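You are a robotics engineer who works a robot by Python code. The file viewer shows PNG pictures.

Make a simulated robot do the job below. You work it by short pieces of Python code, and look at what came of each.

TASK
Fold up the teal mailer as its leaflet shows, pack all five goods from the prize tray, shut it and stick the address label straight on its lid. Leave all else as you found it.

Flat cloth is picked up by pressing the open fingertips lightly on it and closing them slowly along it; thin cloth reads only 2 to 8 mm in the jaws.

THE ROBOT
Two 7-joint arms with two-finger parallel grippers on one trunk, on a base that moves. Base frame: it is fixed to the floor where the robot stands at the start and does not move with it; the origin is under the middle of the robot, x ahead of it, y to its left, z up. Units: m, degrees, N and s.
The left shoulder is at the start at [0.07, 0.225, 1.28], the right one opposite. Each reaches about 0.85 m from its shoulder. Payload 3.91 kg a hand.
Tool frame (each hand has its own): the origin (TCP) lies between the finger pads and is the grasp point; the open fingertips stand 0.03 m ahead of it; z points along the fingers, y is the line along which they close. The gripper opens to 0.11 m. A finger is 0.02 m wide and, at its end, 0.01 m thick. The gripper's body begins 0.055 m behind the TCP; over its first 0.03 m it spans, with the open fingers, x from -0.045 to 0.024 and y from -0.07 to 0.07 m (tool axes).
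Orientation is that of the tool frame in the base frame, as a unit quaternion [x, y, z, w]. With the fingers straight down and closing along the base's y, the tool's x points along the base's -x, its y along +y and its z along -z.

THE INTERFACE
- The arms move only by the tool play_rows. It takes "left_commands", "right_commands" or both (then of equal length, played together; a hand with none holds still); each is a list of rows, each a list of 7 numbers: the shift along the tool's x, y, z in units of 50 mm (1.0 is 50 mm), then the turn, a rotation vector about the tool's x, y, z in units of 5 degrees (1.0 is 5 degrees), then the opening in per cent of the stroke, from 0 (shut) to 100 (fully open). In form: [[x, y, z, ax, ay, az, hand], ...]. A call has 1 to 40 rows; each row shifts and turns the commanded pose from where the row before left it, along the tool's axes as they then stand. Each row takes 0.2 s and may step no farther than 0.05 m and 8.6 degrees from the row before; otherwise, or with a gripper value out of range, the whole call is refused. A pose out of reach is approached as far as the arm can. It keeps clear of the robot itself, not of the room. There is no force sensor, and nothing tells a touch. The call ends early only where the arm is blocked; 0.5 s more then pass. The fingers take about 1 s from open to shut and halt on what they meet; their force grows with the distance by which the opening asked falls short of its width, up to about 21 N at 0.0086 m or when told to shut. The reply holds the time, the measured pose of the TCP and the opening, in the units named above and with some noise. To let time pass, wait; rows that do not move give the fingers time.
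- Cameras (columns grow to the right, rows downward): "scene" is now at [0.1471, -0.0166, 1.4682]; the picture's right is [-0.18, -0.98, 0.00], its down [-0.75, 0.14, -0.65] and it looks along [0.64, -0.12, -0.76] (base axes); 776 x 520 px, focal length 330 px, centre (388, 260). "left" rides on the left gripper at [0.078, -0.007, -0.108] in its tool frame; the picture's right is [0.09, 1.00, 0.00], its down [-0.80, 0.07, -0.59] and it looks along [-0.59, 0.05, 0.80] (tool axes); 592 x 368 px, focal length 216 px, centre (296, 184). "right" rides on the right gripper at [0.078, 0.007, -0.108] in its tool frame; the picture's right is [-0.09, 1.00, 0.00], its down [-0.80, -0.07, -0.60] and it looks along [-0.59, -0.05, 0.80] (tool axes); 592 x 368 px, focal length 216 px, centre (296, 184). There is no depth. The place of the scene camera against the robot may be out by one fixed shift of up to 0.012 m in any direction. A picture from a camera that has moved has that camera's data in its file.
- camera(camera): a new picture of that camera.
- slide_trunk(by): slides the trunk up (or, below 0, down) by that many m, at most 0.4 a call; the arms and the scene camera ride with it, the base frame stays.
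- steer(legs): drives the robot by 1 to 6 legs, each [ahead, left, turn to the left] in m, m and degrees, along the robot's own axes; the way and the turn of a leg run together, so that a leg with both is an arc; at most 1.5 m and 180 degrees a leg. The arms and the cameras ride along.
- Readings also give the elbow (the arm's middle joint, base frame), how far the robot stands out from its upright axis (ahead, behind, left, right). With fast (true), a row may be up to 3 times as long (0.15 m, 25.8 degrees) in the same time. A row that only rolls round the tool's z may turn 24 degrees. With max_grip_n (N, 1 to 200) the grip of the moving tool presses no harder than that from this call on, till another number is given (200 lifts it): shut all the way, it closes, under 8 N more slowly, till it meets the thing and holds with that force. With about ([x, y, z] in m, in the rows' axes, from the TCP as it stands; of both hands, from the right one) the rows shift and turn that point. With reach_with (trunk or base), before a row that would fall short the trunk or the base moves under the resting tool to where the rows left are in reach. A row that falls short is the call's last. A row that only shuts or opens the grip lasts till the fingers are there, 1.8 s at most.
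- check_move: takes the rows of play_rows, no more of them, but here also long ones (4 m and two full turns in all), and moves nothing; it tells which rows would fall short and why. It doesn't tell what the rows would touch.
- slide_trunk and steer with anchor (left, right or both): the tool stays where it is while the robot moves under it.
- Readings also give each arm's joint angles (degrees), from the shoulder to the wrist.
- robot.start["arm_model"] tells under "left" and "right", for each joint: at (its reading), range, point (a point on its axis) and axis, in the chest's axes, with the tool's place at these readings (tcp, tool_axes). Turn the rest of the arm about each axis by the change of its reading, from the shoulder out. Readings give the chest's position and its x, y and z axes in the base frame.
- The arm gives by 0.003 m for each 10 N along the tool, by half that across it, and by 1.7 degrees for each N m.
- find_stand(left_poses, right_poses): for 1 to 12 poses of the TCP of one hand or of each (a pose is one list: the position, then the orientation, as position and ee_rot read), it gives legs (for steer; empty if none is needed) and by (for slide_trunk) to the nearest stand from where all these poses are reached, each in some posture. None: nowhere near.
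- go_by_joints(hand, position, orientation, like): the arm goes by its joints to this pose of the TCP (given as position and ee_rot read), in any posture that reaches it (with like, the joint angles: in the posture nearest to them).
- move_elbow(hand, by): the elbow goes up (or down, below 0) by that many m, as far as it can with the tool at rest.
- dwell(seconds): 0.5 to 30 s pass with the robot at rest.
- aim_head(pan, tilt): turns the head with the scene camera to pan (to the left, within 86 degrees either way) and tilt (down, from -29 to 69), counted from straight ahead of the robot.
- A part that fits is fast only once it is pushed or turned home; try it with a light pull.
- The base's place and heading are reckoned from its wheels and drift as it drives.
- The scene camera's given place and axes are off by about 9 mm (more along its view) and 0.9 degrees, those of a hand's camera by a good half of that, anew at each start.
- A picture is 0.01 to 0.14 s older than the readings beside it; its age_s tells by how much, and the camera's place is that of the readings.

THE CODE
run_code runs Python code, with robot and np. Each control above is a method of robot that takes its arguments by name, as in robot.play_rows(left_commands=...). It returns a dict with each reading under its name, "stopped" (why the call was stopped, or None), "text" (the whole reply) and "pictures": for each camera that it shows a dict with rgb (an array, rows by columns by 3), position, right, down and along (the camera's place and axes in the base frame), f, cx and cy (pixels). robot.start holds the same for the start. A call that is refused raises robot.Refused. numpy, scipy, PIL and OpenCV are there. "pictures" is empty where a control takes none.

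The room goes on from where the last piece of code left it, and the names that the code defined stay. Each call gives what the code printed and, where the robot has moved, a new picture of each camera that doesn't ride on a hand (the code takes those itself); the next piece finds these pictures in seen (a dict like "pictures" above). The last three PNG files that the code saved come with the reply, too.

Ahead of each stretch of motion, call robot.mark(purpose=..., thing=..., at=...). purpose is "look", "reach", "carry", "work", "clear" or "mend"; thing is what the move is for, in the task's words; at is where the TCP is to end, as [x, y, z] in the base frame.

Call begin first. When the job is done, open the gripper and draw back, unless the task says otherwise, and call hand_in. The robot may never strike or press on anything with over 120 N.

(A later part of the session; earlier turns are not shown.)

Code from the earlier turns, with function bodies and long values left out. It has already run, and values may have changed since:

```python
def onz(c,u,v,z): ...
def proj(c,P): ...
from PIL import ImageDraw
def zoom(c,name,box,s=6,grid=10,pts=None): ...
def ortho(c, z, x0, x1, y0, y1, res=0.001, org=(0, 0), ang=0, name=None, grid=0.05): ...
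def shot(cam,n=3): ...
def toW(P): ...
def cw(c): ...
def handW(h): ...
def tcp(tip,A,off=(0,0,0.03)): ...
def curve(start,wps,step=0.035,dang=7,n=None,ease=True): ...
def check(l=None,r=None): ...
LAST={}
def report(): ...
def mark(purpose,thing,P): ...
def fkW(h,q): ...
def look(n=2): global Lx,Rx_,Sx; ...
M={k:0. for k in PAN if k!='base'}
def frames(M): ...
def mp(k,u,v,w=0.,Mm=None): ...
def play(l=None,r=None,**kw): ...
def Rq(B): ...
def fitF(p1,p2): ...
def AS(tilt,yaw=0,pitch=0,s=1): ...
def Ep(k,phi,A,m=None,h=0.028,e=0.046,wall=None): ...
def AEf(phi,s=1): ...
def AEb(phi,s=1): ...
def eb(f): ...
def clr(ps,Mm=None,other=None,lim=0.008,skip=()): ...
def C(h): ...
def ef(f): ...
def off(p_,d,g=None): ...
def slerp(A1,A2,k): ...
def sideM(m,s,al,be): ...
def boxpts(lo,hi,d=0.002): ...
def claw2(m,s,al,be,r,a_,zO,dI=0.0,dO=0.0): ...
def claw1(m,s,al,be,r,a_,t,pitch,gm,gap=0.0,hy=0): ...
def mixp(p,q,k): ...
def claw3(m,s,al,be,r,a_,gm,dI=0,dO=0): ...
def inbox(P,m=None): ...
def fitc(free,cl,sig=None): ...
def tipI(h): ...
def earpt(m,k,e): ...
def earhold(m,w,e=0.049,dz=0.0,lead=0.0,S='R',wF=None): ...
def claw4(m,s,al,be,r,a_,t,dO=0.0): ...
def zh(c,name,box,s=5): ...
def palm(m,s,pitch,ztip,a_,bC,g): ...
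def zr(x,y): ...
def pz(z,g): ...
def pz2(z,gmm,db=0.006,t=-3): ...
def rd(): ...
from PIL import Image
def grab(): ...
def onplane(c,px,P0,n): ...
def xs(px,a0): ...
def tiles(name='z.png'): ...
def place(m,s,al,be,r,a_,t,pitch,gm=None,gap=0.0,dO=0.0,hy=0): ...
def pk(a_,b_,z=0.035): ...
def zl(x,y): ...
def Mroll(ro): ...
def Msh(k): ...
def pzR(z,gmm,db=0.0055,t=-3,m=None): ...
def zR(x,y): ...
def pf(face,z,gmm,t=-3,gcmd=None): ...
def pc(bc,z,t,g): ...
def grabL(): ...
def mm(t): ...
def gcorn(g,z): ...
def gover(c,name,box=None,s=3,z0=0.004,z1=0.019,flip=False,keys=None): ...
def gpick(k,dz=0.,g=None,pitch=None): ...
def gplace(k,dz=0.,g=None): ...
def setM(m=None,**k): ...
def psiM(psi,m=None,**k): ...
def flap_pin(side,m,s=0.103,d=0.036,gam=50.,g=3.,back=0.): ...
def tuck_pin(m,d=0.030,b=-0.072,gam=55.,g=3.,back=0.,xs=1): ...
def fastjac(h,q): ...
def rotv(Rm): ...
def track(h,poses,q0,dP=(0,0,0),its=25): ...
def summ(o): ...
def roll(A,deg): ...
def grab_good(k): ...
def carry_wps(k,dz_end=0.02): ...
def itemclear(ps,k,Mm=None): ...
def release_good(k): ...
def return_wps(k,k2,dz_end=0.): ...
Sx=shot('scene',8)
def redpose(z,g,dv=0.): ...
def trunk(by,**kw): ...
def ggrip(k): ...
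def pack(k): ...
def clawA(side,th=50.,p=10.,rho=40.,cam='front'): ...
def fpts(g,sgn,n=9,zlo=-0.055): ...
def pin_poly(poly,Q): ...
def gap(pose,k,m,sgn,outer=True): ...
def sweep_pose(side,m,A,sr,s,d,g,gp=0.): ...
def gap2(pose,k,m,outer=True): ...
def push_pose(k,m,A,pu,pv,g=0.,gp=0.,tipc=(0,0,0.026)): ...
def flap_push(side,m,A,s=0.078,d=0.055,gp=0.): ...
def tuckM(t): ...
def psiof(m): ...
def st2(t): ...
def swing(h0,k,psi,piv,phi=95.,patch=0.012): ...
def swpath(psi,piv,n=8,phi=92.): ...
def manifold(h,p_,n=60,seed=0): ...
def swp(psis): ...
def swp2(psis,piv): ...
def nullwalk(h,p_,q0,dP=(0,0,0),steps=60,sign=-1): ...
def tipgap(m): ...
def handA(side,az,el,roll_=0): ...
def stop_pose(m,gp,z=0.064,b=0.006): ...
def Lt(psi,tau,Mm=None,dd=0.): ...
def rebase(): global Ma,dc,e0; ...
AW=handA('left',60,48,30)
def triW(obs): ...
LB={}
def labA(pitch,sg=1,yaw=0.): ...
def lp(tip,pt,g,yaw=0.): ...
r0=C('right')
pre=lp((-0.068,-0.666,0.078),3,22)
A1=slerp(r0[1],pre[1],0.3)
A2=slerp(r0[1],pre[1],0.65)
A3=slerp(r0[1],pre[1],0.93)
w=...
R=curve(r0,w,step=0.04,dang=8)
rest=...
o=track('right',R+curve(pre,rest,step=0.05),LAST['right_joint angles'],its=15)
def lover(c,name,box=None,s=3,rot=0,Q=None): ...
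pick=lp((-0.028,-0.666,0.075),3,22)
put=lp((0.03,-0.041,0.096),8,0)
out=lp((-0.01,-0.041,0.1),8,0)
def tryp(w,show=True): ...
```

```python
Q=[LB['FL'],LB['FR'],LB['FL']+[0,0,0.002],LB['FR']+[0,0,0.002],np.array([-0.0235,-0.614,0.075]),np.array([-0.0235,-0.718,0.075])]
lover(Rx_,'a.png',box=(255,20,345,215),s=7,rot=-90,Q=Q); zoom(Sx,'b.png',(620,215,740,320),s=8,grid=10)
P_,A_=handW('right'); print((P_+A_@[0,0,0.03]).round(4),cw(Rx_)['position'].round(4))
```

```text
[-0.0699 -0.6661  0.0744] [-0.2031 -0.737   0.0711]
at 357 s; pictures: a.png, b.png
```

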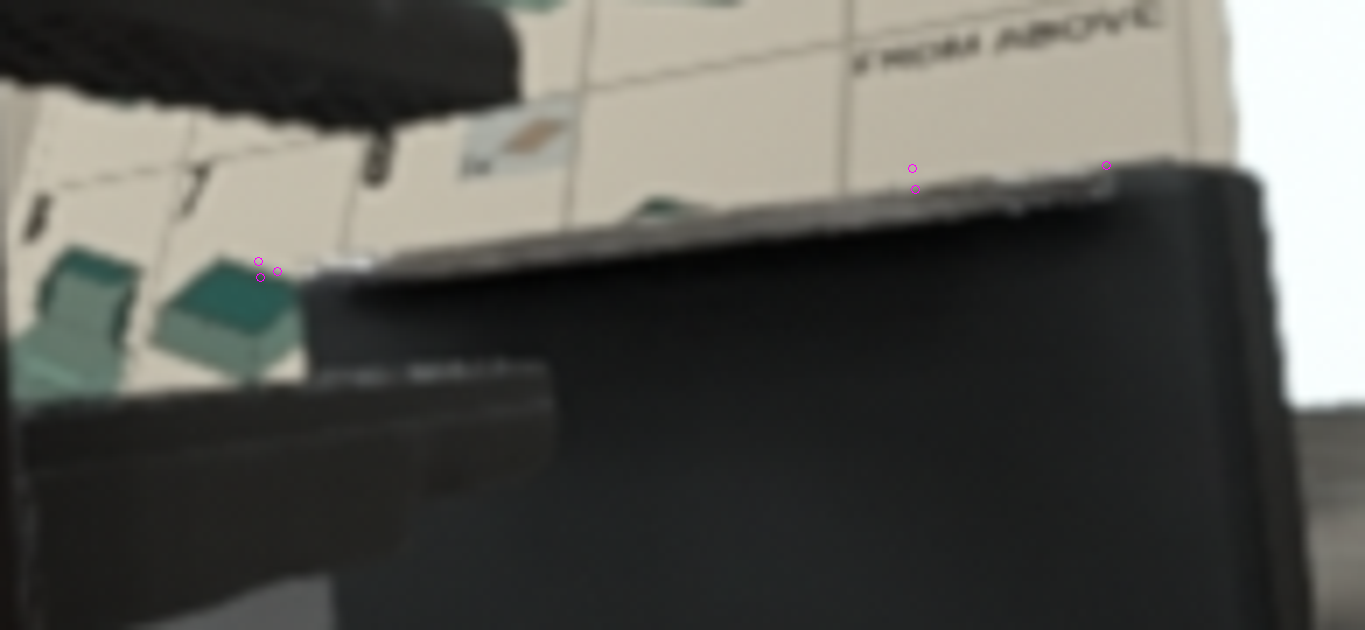

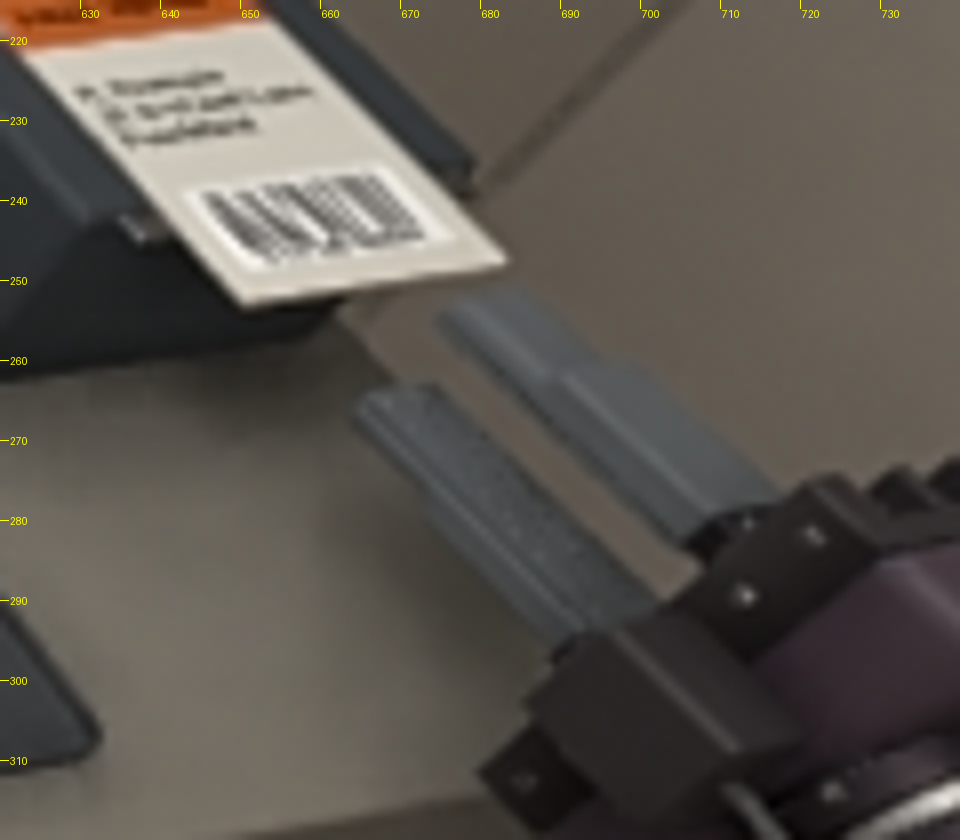

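```python
pick=lp((-0.0265,-0.666,0.078),2.5,16)
play(r=curve(C('right'),[pick],n=5),quiet=True); P_,A_=handW('right'); tip=P_+A_@[0,0,0.03]; print(tip.round(4))
dz=0.0745-tip[2]
if abs(dz)<0.002:
    play(r=[off(pick,(0,0,0),0)],quiet=True); print('opening',LAST['right_opening'])
    Hp=handW('right'); look(3); Sp=Sx
    zoom(Sx,'a.png',(590,195,720,300),s=8,grid=10)
    mark('carry','address label',put[0]); play(r=curve(C('right'),[lp((-0.028,-0.666,0.088),2,0),lp((-0.036,-0.664,0.118),2.5,0)],n=6)); print('opening',LAST['right_opening'])
    look(3); zoom(Sx,'b.png',(590,160,760,300),s=7,grid=10); lover(Rx_,'c.png',box=(200,0,400,240),s=5,rot=-90)
```

```text
[-0.0287 -0.6652  0.074 ]
opening 0.0003
left TCP [0.0278 0.1475 0.1733] err mm [-1.4 -3.1 -1. ] deg [-0.2 -0.1  0.1] open 0.0 q [85.1, 61.8, -86.4, 104.8, -49.3, 9.8, 105.3]
right TCP [-0.0671 -0.6643  0.1154] err mm [-1.2 -0.3 -4. ] deg [-0.  -0.1  0.2] open 0.0003 q [149.8, 135.4, -139.2, 77.5, -22.3, 30.9, -46.8]
opening 0.0003
at 361 s; pictures: scene, a.png, b.png, c.png
```

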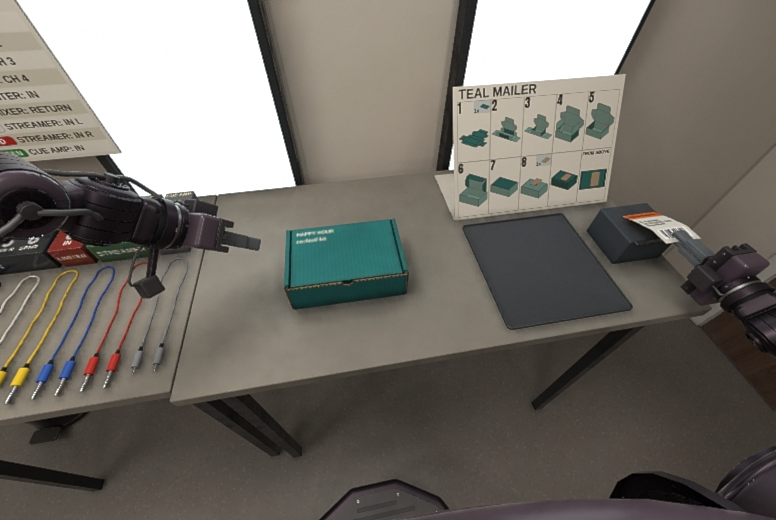

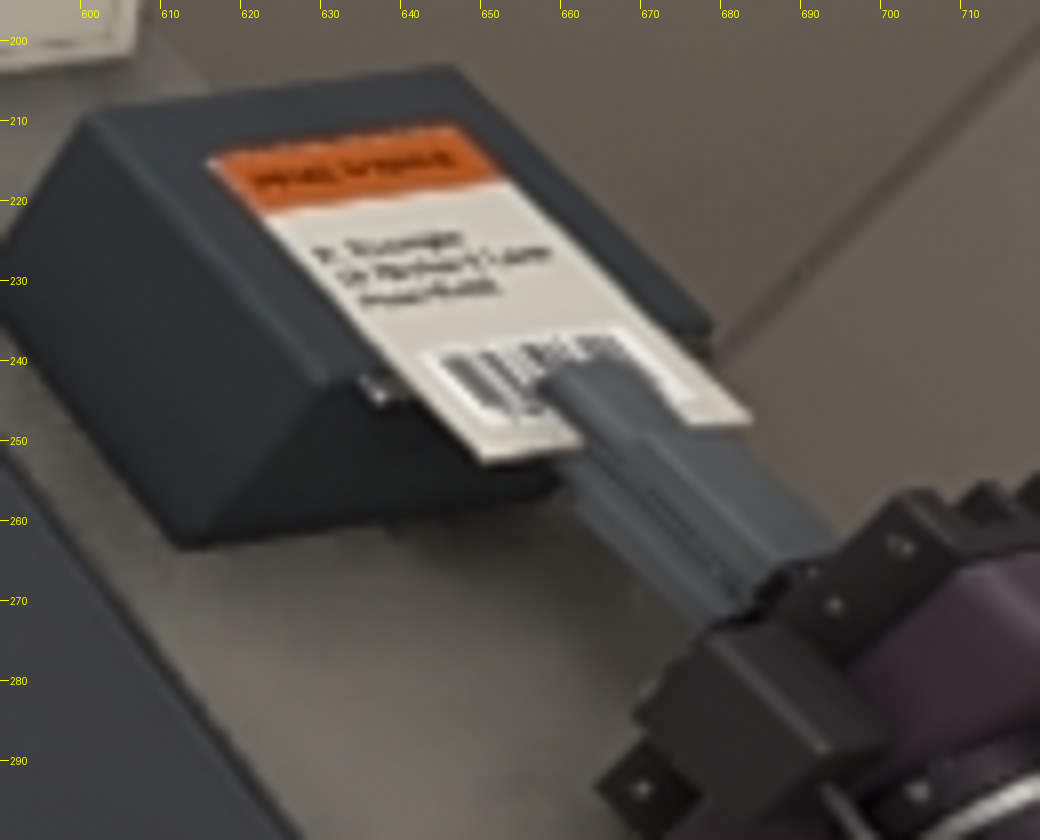

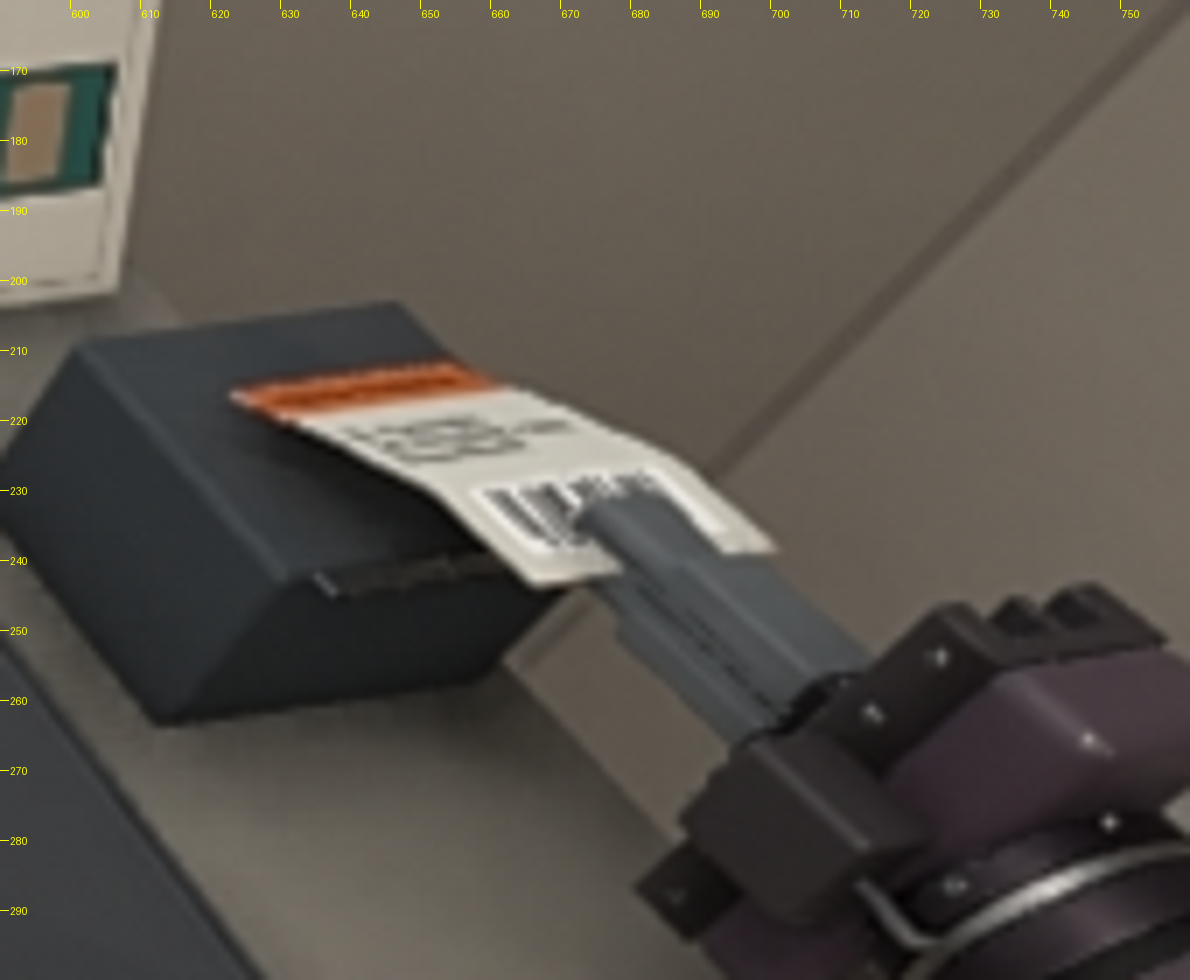

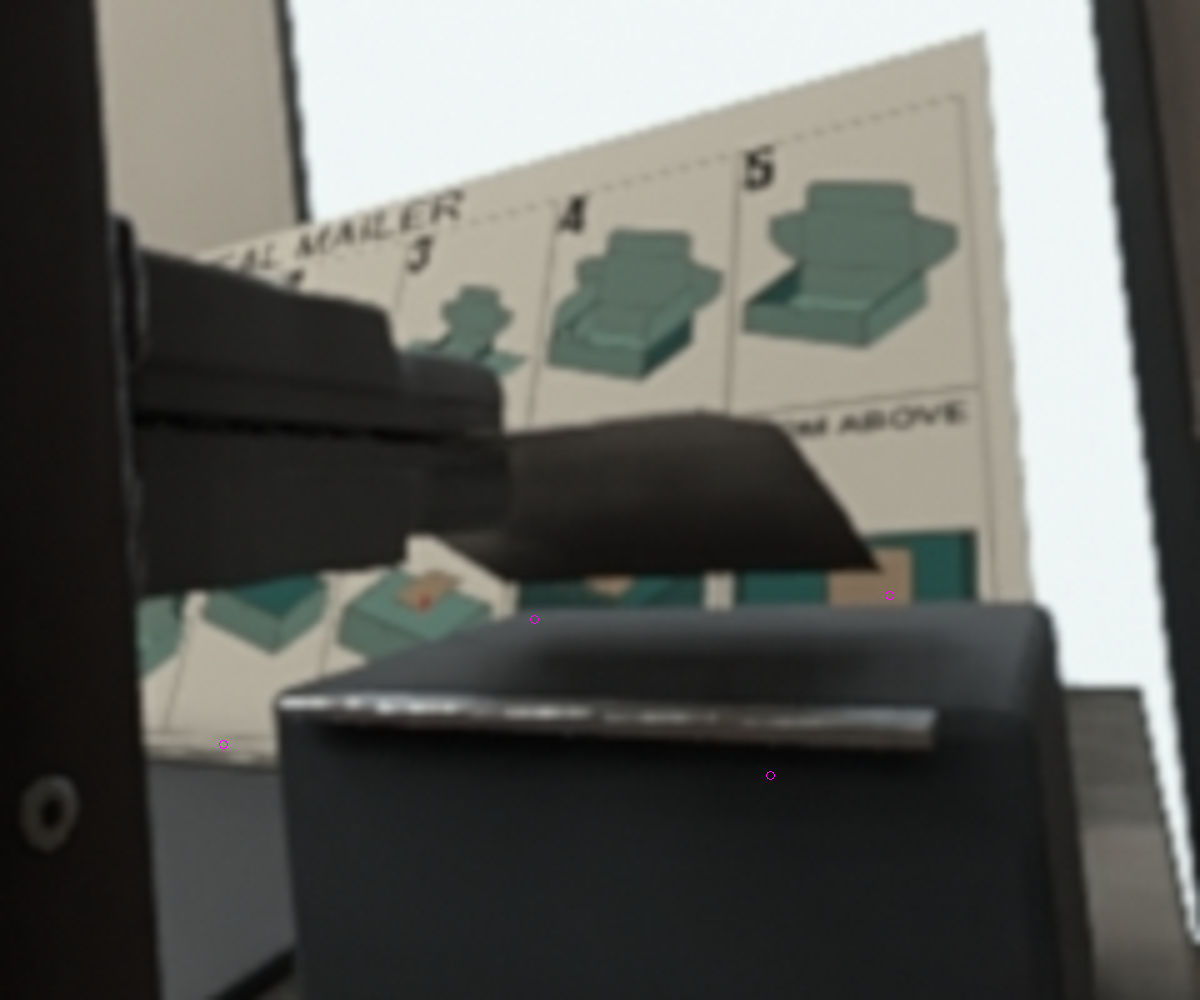

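```python
report()
```

```text
left TCP [0.0278 0.1475 0.1733] err mm [-1.4 -3.1 -1. ] deg [-0.2 -0.1  0.1] open 0.0 q [85.1, 61.8, -86.4, 104.8, -49.3, 9.8, 105.3]
right TCP [-0.0671 -0.6643  0.1154] err mm [-1.2 -0.3 -4. ] deg [-0.  -0.1  0.2] open 0.0003 q [149.8, 135.4, -139.2, 77.5, -22.3, 30.9, -46.8]
at 361 s; pictures: none, as the robot has not moved
```

```python
look(2)
Image.fromarray(np.clip(Sx['rgb'],0,255).astype(np.uint8)).resize((1552,1040),Image.BICUBIC).save('s.png')
Image.fromarray(np.clip(Rx_['rgb'],0,255).astype(np.uint8)).resize((1184,736),Image.BICUBIC).rotate(-90,expand=True).save('r.png')
Image.fromarray(np.clip(Lx['rgb'],0,255).astype(np.uint8)).resize((1184,736),Image.BICUBIC).save('l.png')
wps=[lp((-0.03,-0.60,0.26),2,0), lp((-0.03,-0.42,0.27),3,0), lp((0.015,-0.22,0.215),5,0), lp((0.028,-0.045,0.145),6,0)]
pc=curve(C('right'),wps,step=0.05,dang=8)
print(len(pc)); print(check(r=pc))
print(M)
```

```text
20
every row is in reach
{'F': np.float64(86.22717736761312), 'eFL': 90, 'eFR': 90, 'B': np.float64(90.52847371201074), 'eBL': 90, 'eBR': 90, 'lid': np.float64(89.44423577268955), 'fL': 88.0, 'fR': 88.0, 'tuck': 90.0, 'sL': 90, 'pL': 90, 'iL': 90, 'sR': 90, 'pR': 90, 'iR': 90, 'u': np.float64(66.04773713053174), 'v': np.float64(-17.71519392814246), 'z': 2.0, 'roll': 0, 'pitch': 0.0, 'yaw': np.float64(-0.3072809034130914)}
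at 361 s; pictures: scene, s.png, r.png, l.png
```

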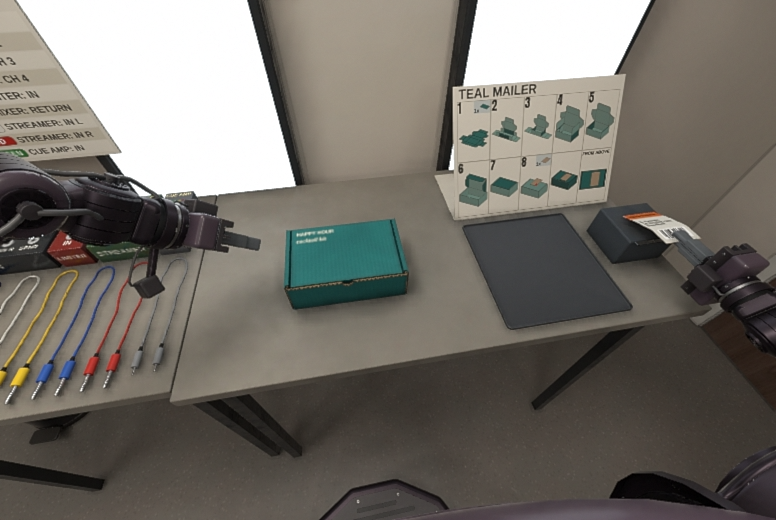

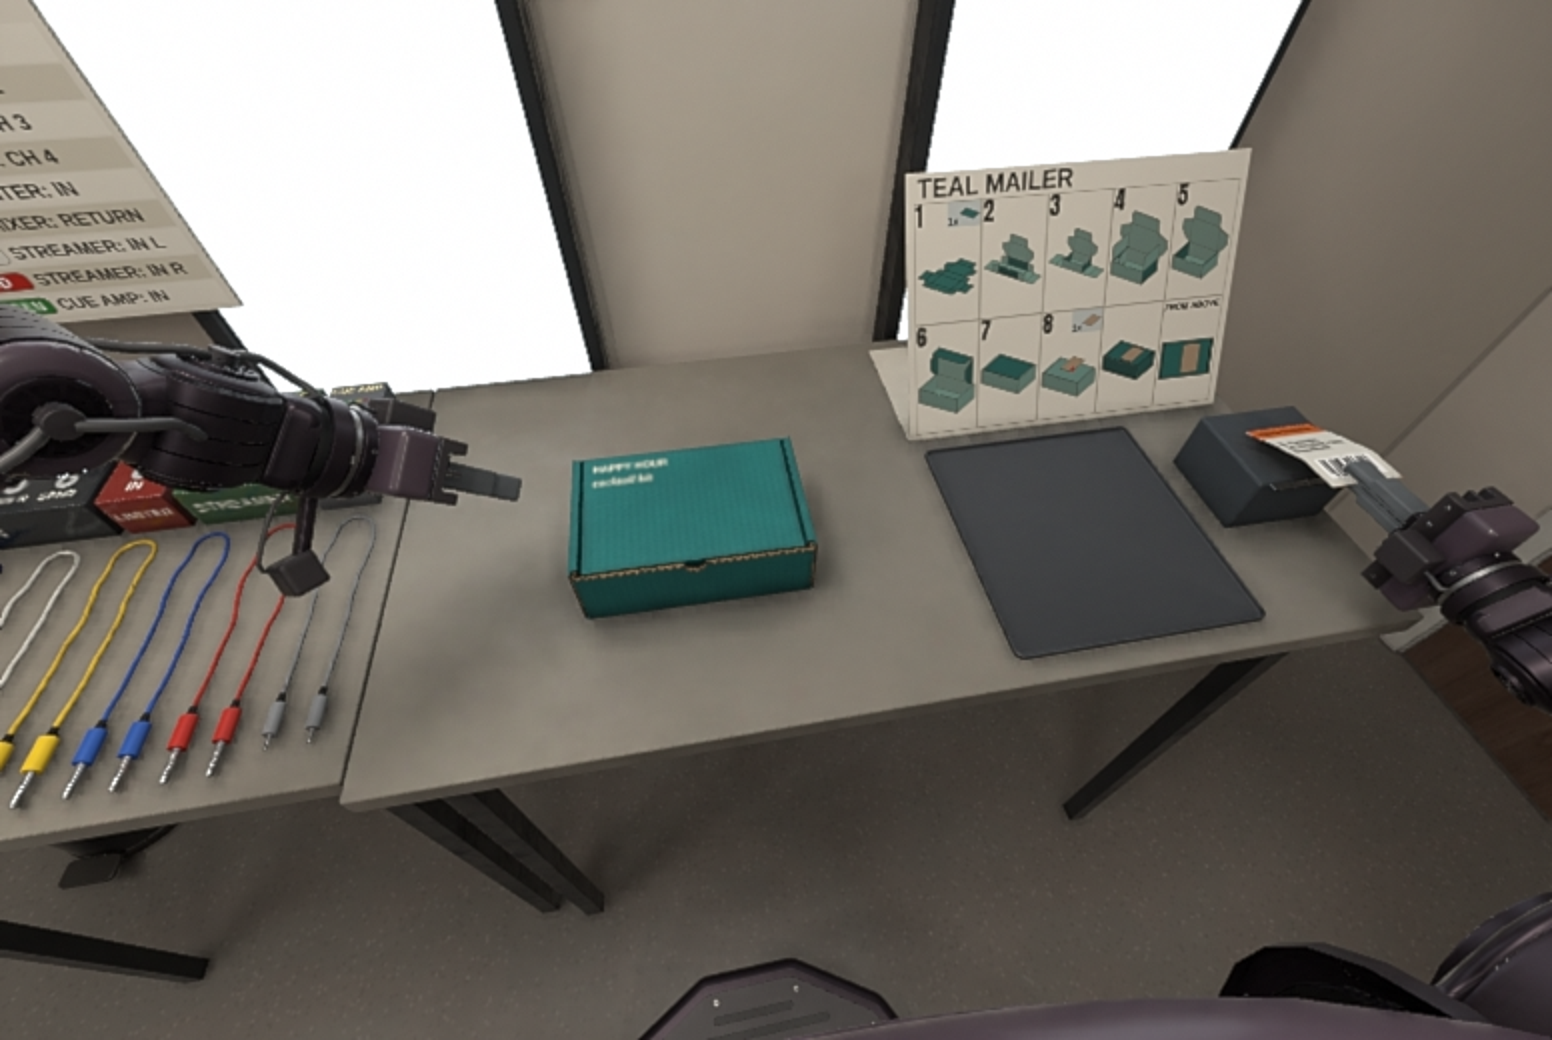

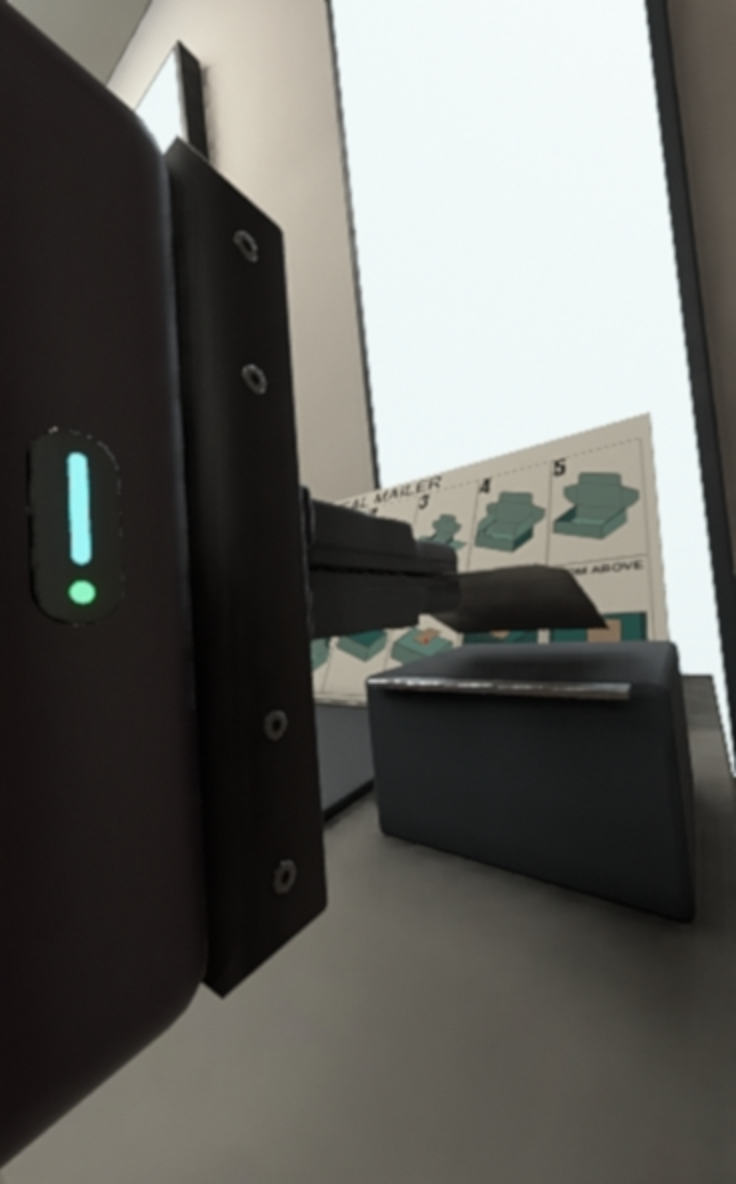

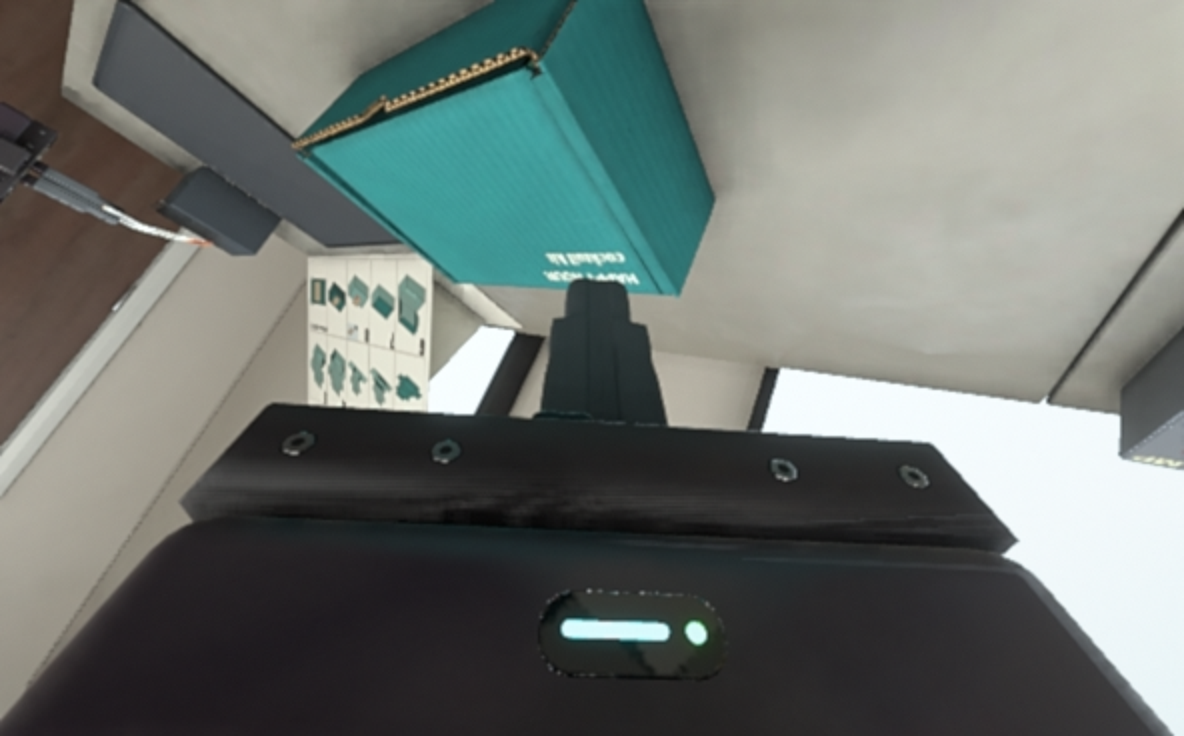

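```python
mark('carry','address label',wps[-1][0])
ok=play(r=pc)
report()
look(2)
Image.fromarray(np.clip(Rx_['rgb'],0,255).astype(np.uint8)).resize((1184,736),Image.BICUBIC).rotate(-90,expand=True).save('r.png')
Image.fromarray(np.clip(Lx['rgb'],0,255).astype(np.uint8)).resize((1184,736),Image.BICUBIC).save('l.png')
zoom(Sx,'s.png',(250,170,470,340),6)
```

```text
left TCP [0.0287 0.1496 0.173 ] err mm [-0.5 -1.  -1.3] deg [-0.3 -0.1  0.1] open 0.0 q [84.7, 61.9, -85.8, 105.0, -49.5, 9.6, 105.2]
right TCP [-0.0032 -0.0457  0.1458] err mm [-1.4 -0.7 -2.4] deg [-0.1 -0.2  0.1] open 0.0003 q [30.5, 23.3, -83.4, 109.4, 81.2, -38.3, -85.2]
left TCP [0.0287 0.1496 0.173 ] err mm [-0.5 -1.  -1.3] deg [-0.3 -0.1  0.1] open 0.0 q [84.7, 61.9, -85.8, 105.0, -49.5, 9.6, 105.2]
right TCP [-0.0032 -0.0457  0.1458] err mm [-1.4 -0.7 -2.4] deg [-0.1 -0.2  0.1] open 0.0003 q [30.5, 23.3, -83.4, 109.4, 81.2, -38.3, -85.2]
at 366 s; pictures: scene, r.png, l.png, s.png
```

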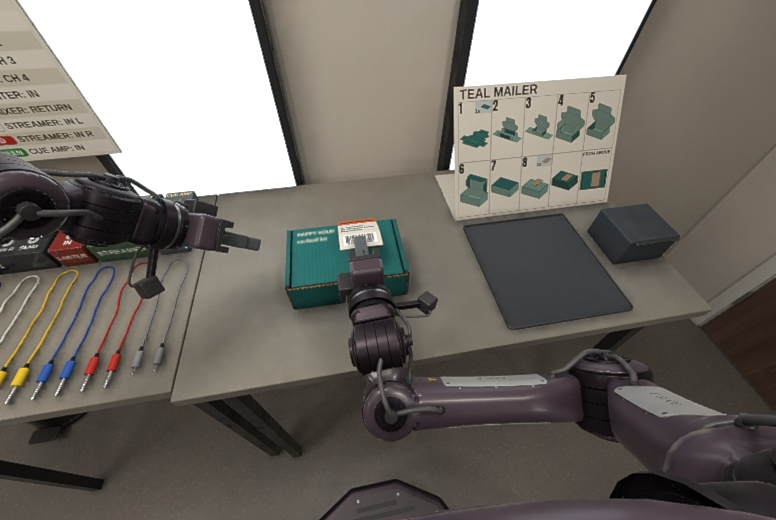

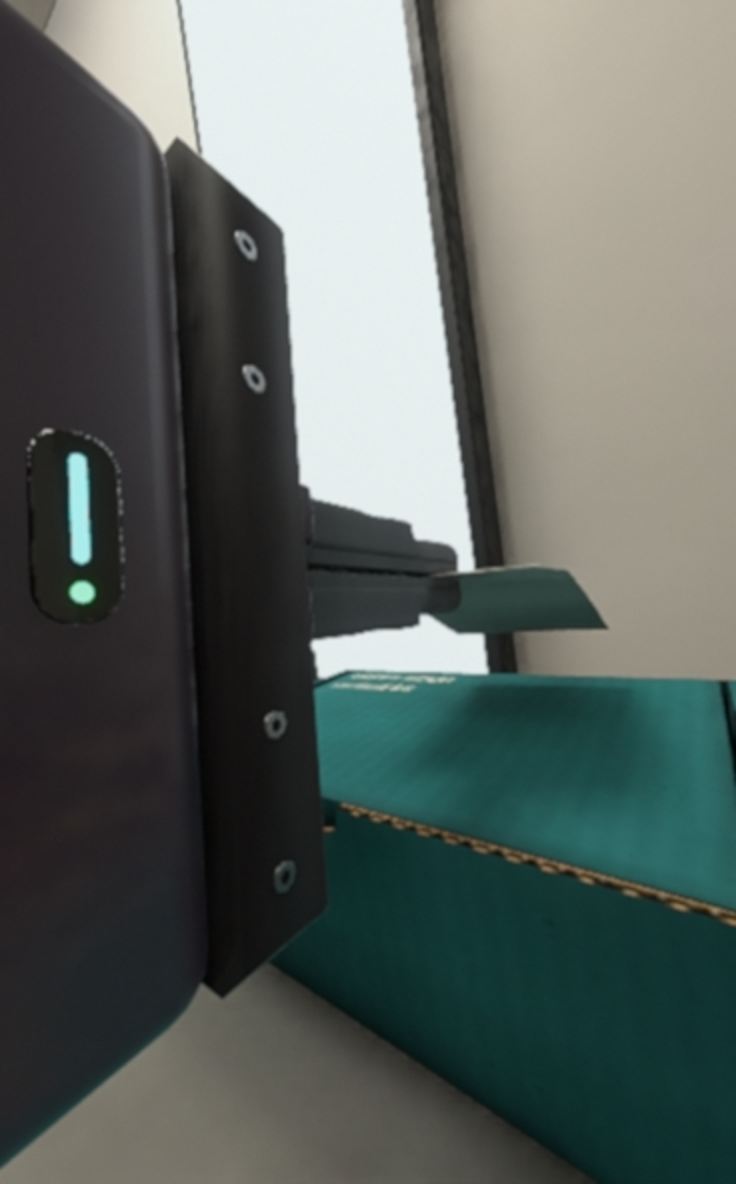

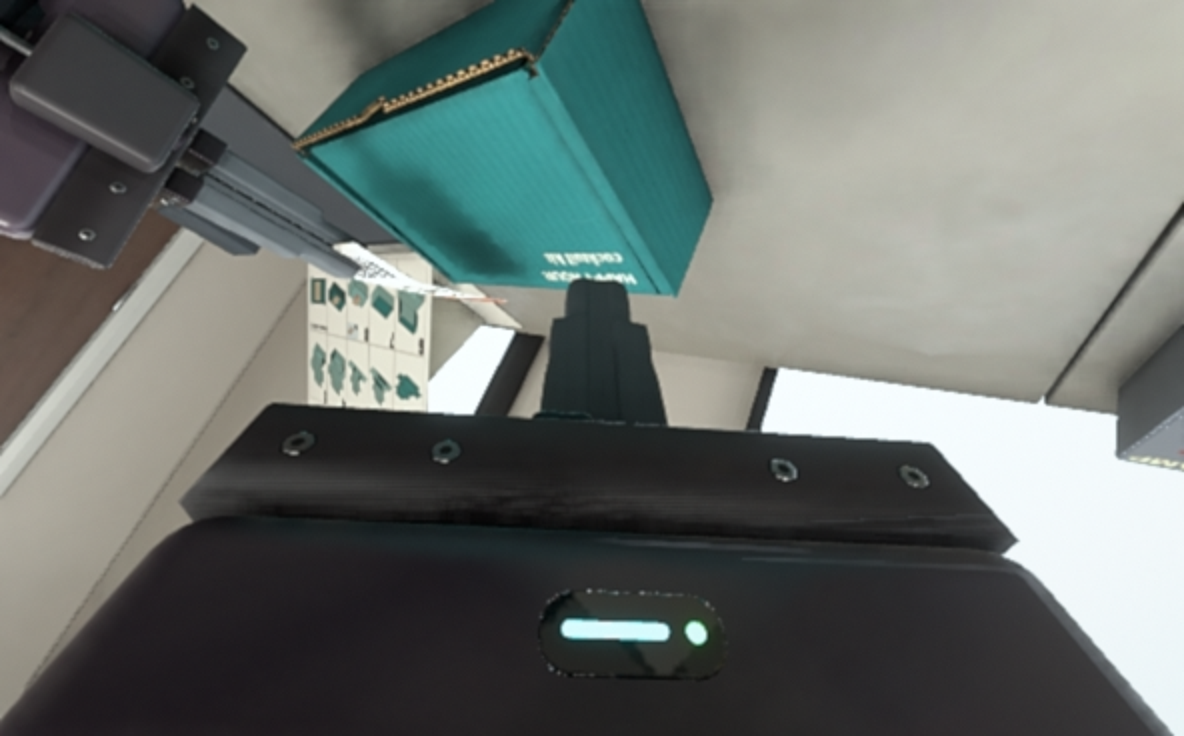

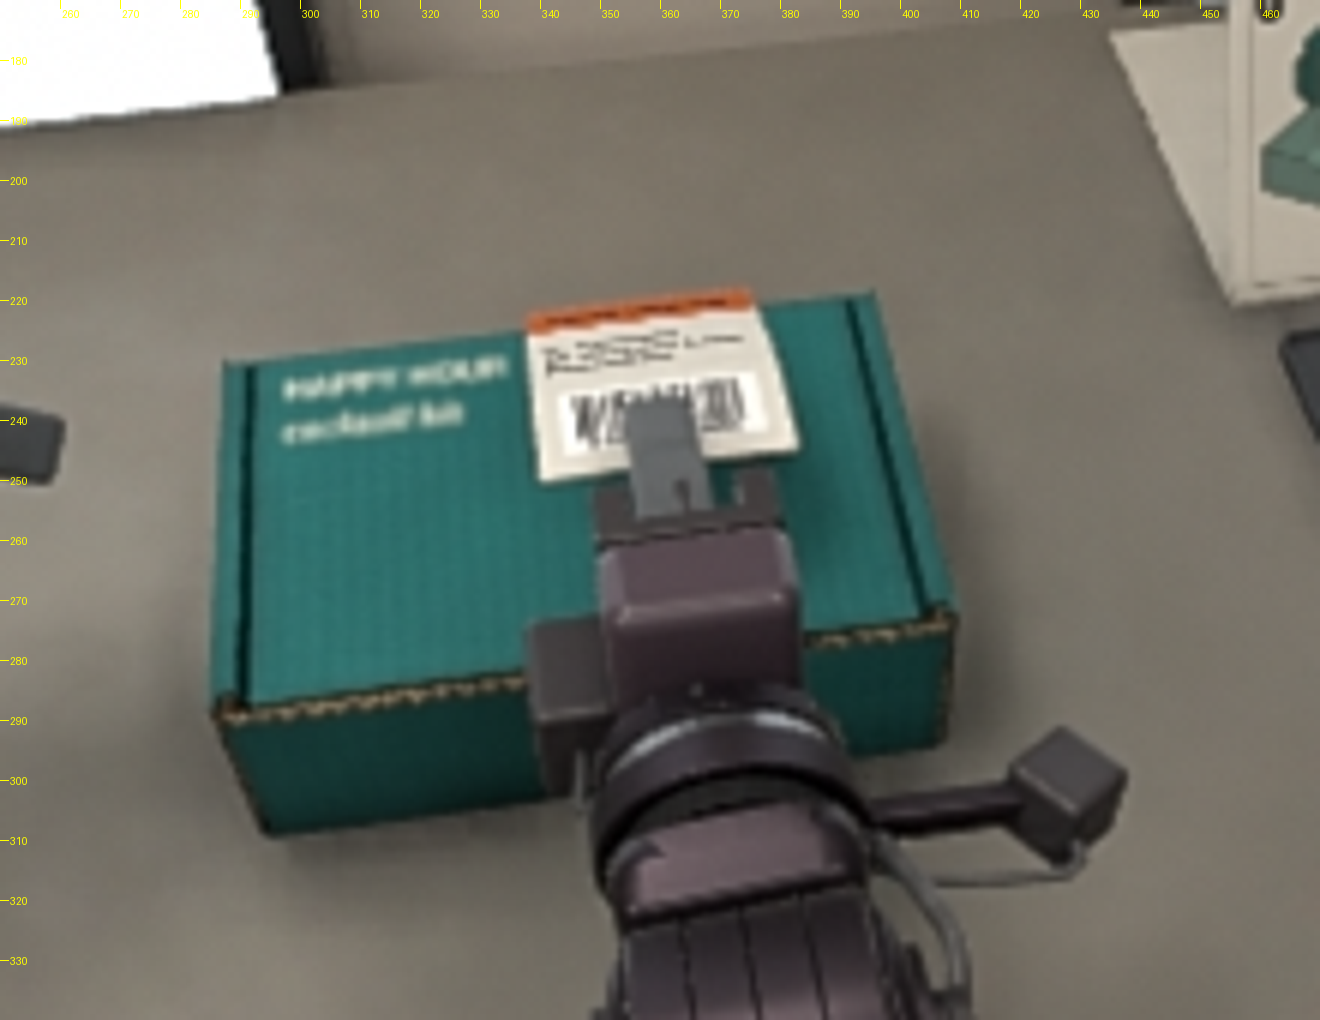

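```python
S8=shot('scene',8)
zoom(S8,'a.png',(325,208,400,262),16)
zoom(S8,'b.png',(515,140,620,205),12)
R4=shot('right',4); L4=shot('left',4)
zoom(L4,'c.png',(150,100,270,170),10)
```

```text
at 366 s; pictures: a.png, b.png, c.png
```

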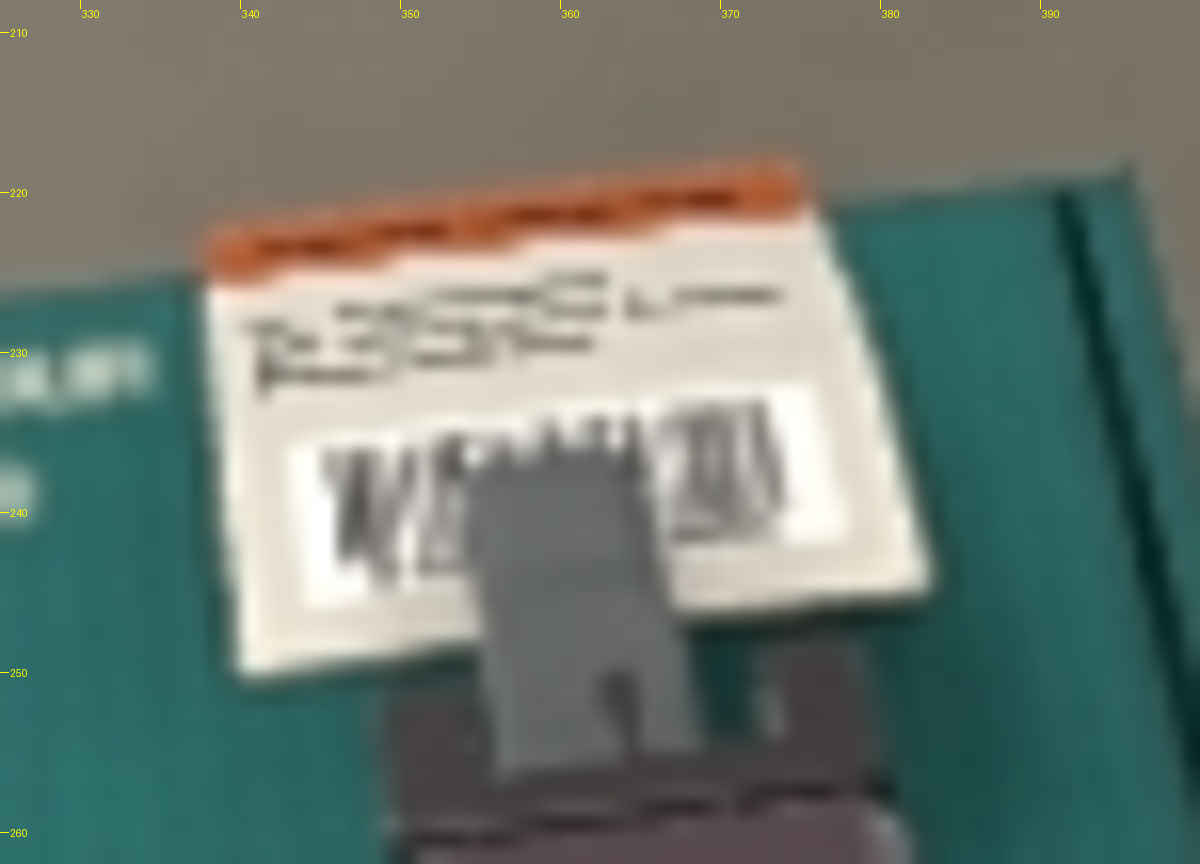

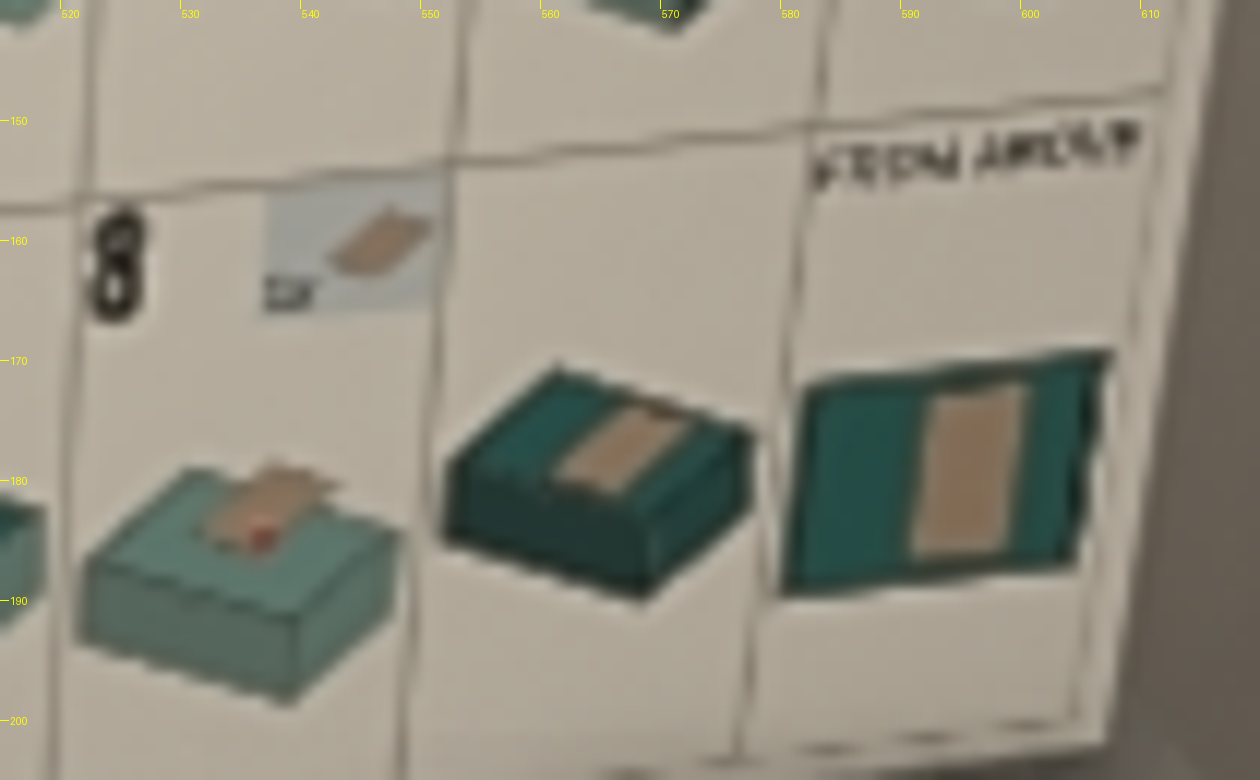

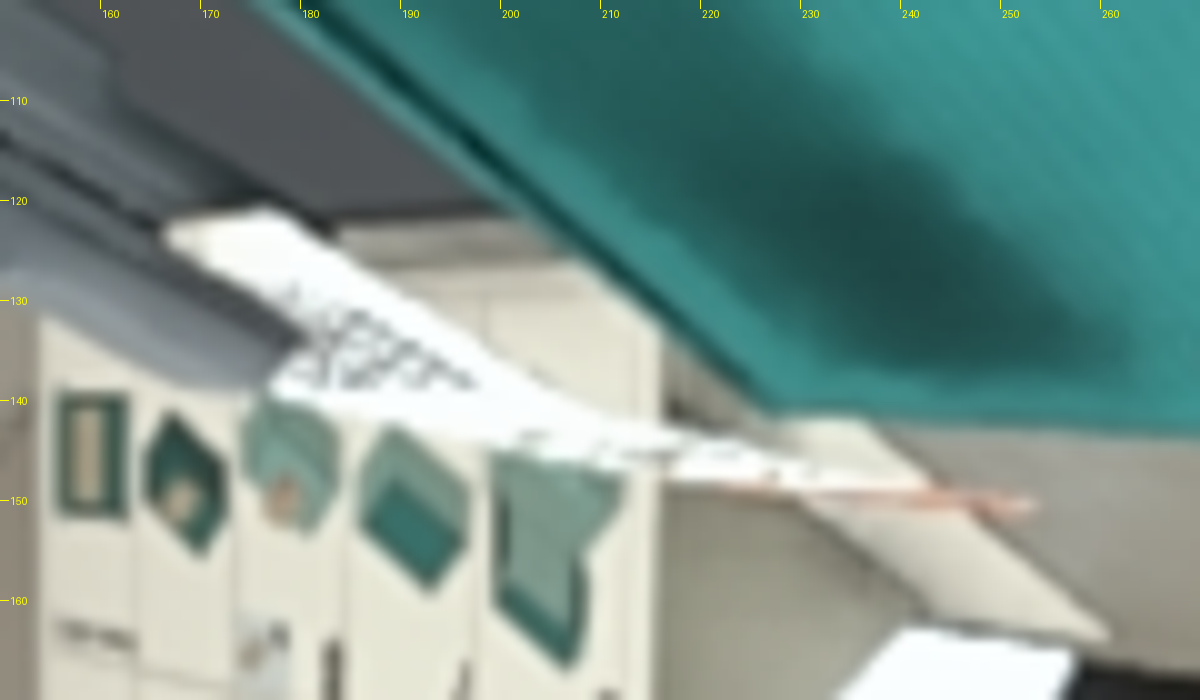

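```python
cs=cw(S8)
FLc,e=triW([(S8,(337.4,222.2)),(L4,(254,150.5)),(R4,(316,139))]); print('far left',FLc.round(4),e)
FRc,e=triW([(S8,(375.2,217.7)),(R4,(314,64.5))]); print('far right',FRc.round(4),e)
NLc,e=triW([(S8,(339.8,250.6)),(L4,(177,120.8))]); print('near left',NLc.round(4),e)
for nm,px,z in [('NL',(339.8,250.6),0.1445),('NR',(383.3,244.8),0.1445),('FL',(337.4,222.2),FLc[2]),('FR',(375.2,217.7),FLc[2])]:
    print(nm,onz(cs,*px,z).round(4))
for nm,px in [('gapL rear',(291.7,231)),('gapL front',(290.3,286)),('gapR rear',(391.4,220)),('gapR front',(404.5,272)),('rear L',(287,230.3)),('rear R',(395.8,218.3)),('front L',(285.5,289.5)),('front R',(409.5,273.5))]:
    print(nm,onz(cs,*px,0.082).round(4))
ortho(cs,0.082,-0.04,0.17,-0.16,0.12,0.00025,name='a.png',grid=0.02)
ortho(cs,0.1445,-0.04,0.12,-0.11,0.03,0.0002,name='b.png',grid=0.02)
print(handW('right'))
```

```text
far left [ 0.1128 -0.0101  0.1111] [2.1, 1.7, 0.8]
far right [ 0.1157 -0.0853  0.1098] [1.7, 1.7]
near left [ 0.0098 -0.0083  0.1428] [0.1, 0.1]
NL [ 0.0084 -0.0084  0.1445]
NR [ 0.0087 -0.086   0.1445]
FL [ 0.1153 -0.0089  0.1111]
FR [ 0.1151 -0.0868  0.1111]
gapL rear [0.1358 0.0892 0.082 ]
gapL front [-0.0069  0.0909  0.082 ]
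gapR rear [ 0.1324 -0.1244  0.082 ]
gapR front [-0.0116 -0.1232  0.082 ]
rear L [0.1396 0.099  0.082 ]
rear R [ 0.136  -0.1349  0.082 ]
front L [-0.0133  0.0994  0.082 ]
front R [-0.0167 -0.1318  0.082 ]
(array([-0.00323522, -0.04565597,  0.14576529]), array([[ 0.00237582, -0.10027795,  0.99495663],
       [-0.99999581, -0.00188184,  0.00219819],
       [ 0.00165192, -0.99495768, -0.100282  ]]))
at 366 s; pictures: a.png, b.png
```

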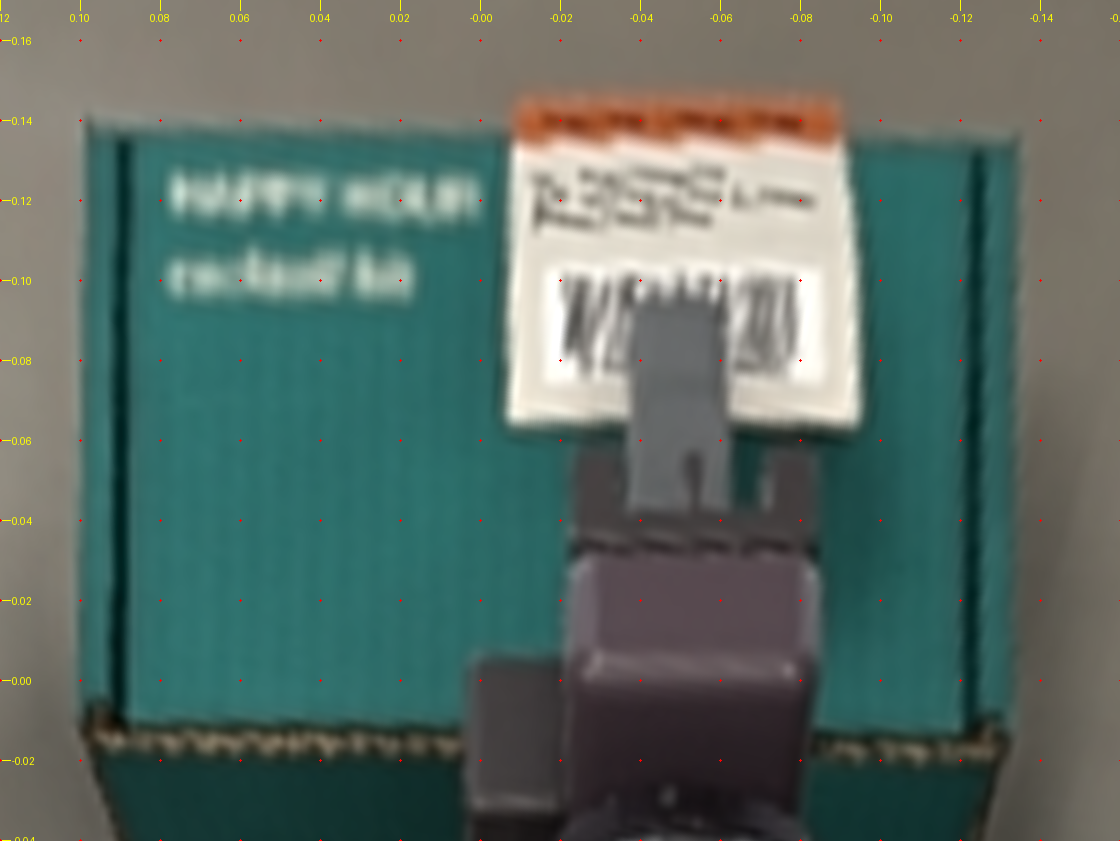

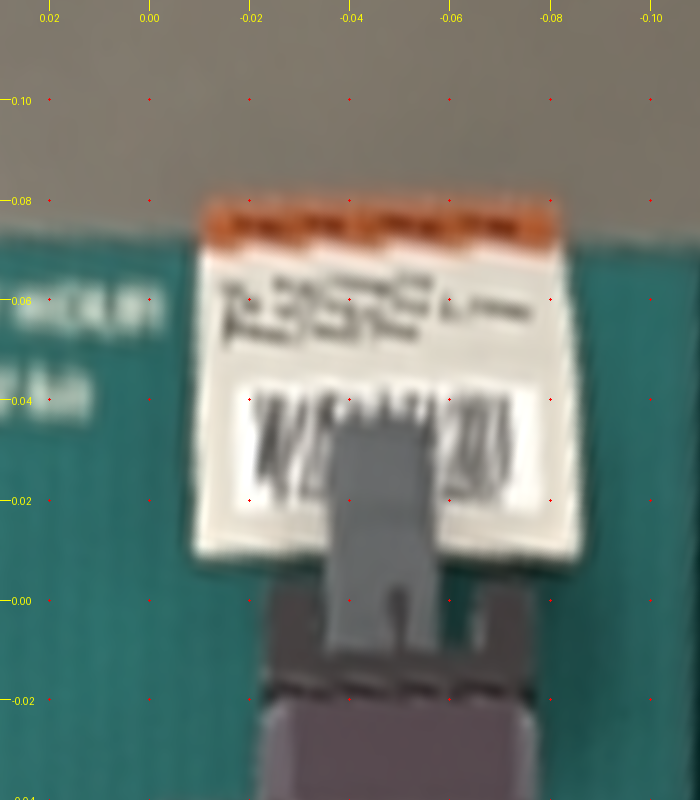

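```python
print(AW.round(2))
Ml=dict(M); Ml['lid']=90.
R_,t_=frames(Ml)['lid']; print(R_.round(3),t_)
for pu in (0.152,0.152+0.03,0.152+0.14): print(pu,mp('lid',pu,0,0,Ml))
```

```text
[[-0.75  0.56  0.33]
 [ 0.31  0.75 -0.58]
 [-0.58 -0.33 -0.74]]
[[-1.     0.005  0.009]
 [ 0.005  1.    -0.   ]
 [-0.009  0.    -1.   ]] [ 0.29232781 -0.01892876  0.08039869]
0.152 [ 0.14033646 -0.01811361  0.07899672]
0.182 [ 0.11033817 -0.01795273  0.07872002]
0.29200000000000004 [ 0.00034443 -0.01736282  0.07770544]
at 366 s; pictures: none, as the robot has not moved
```

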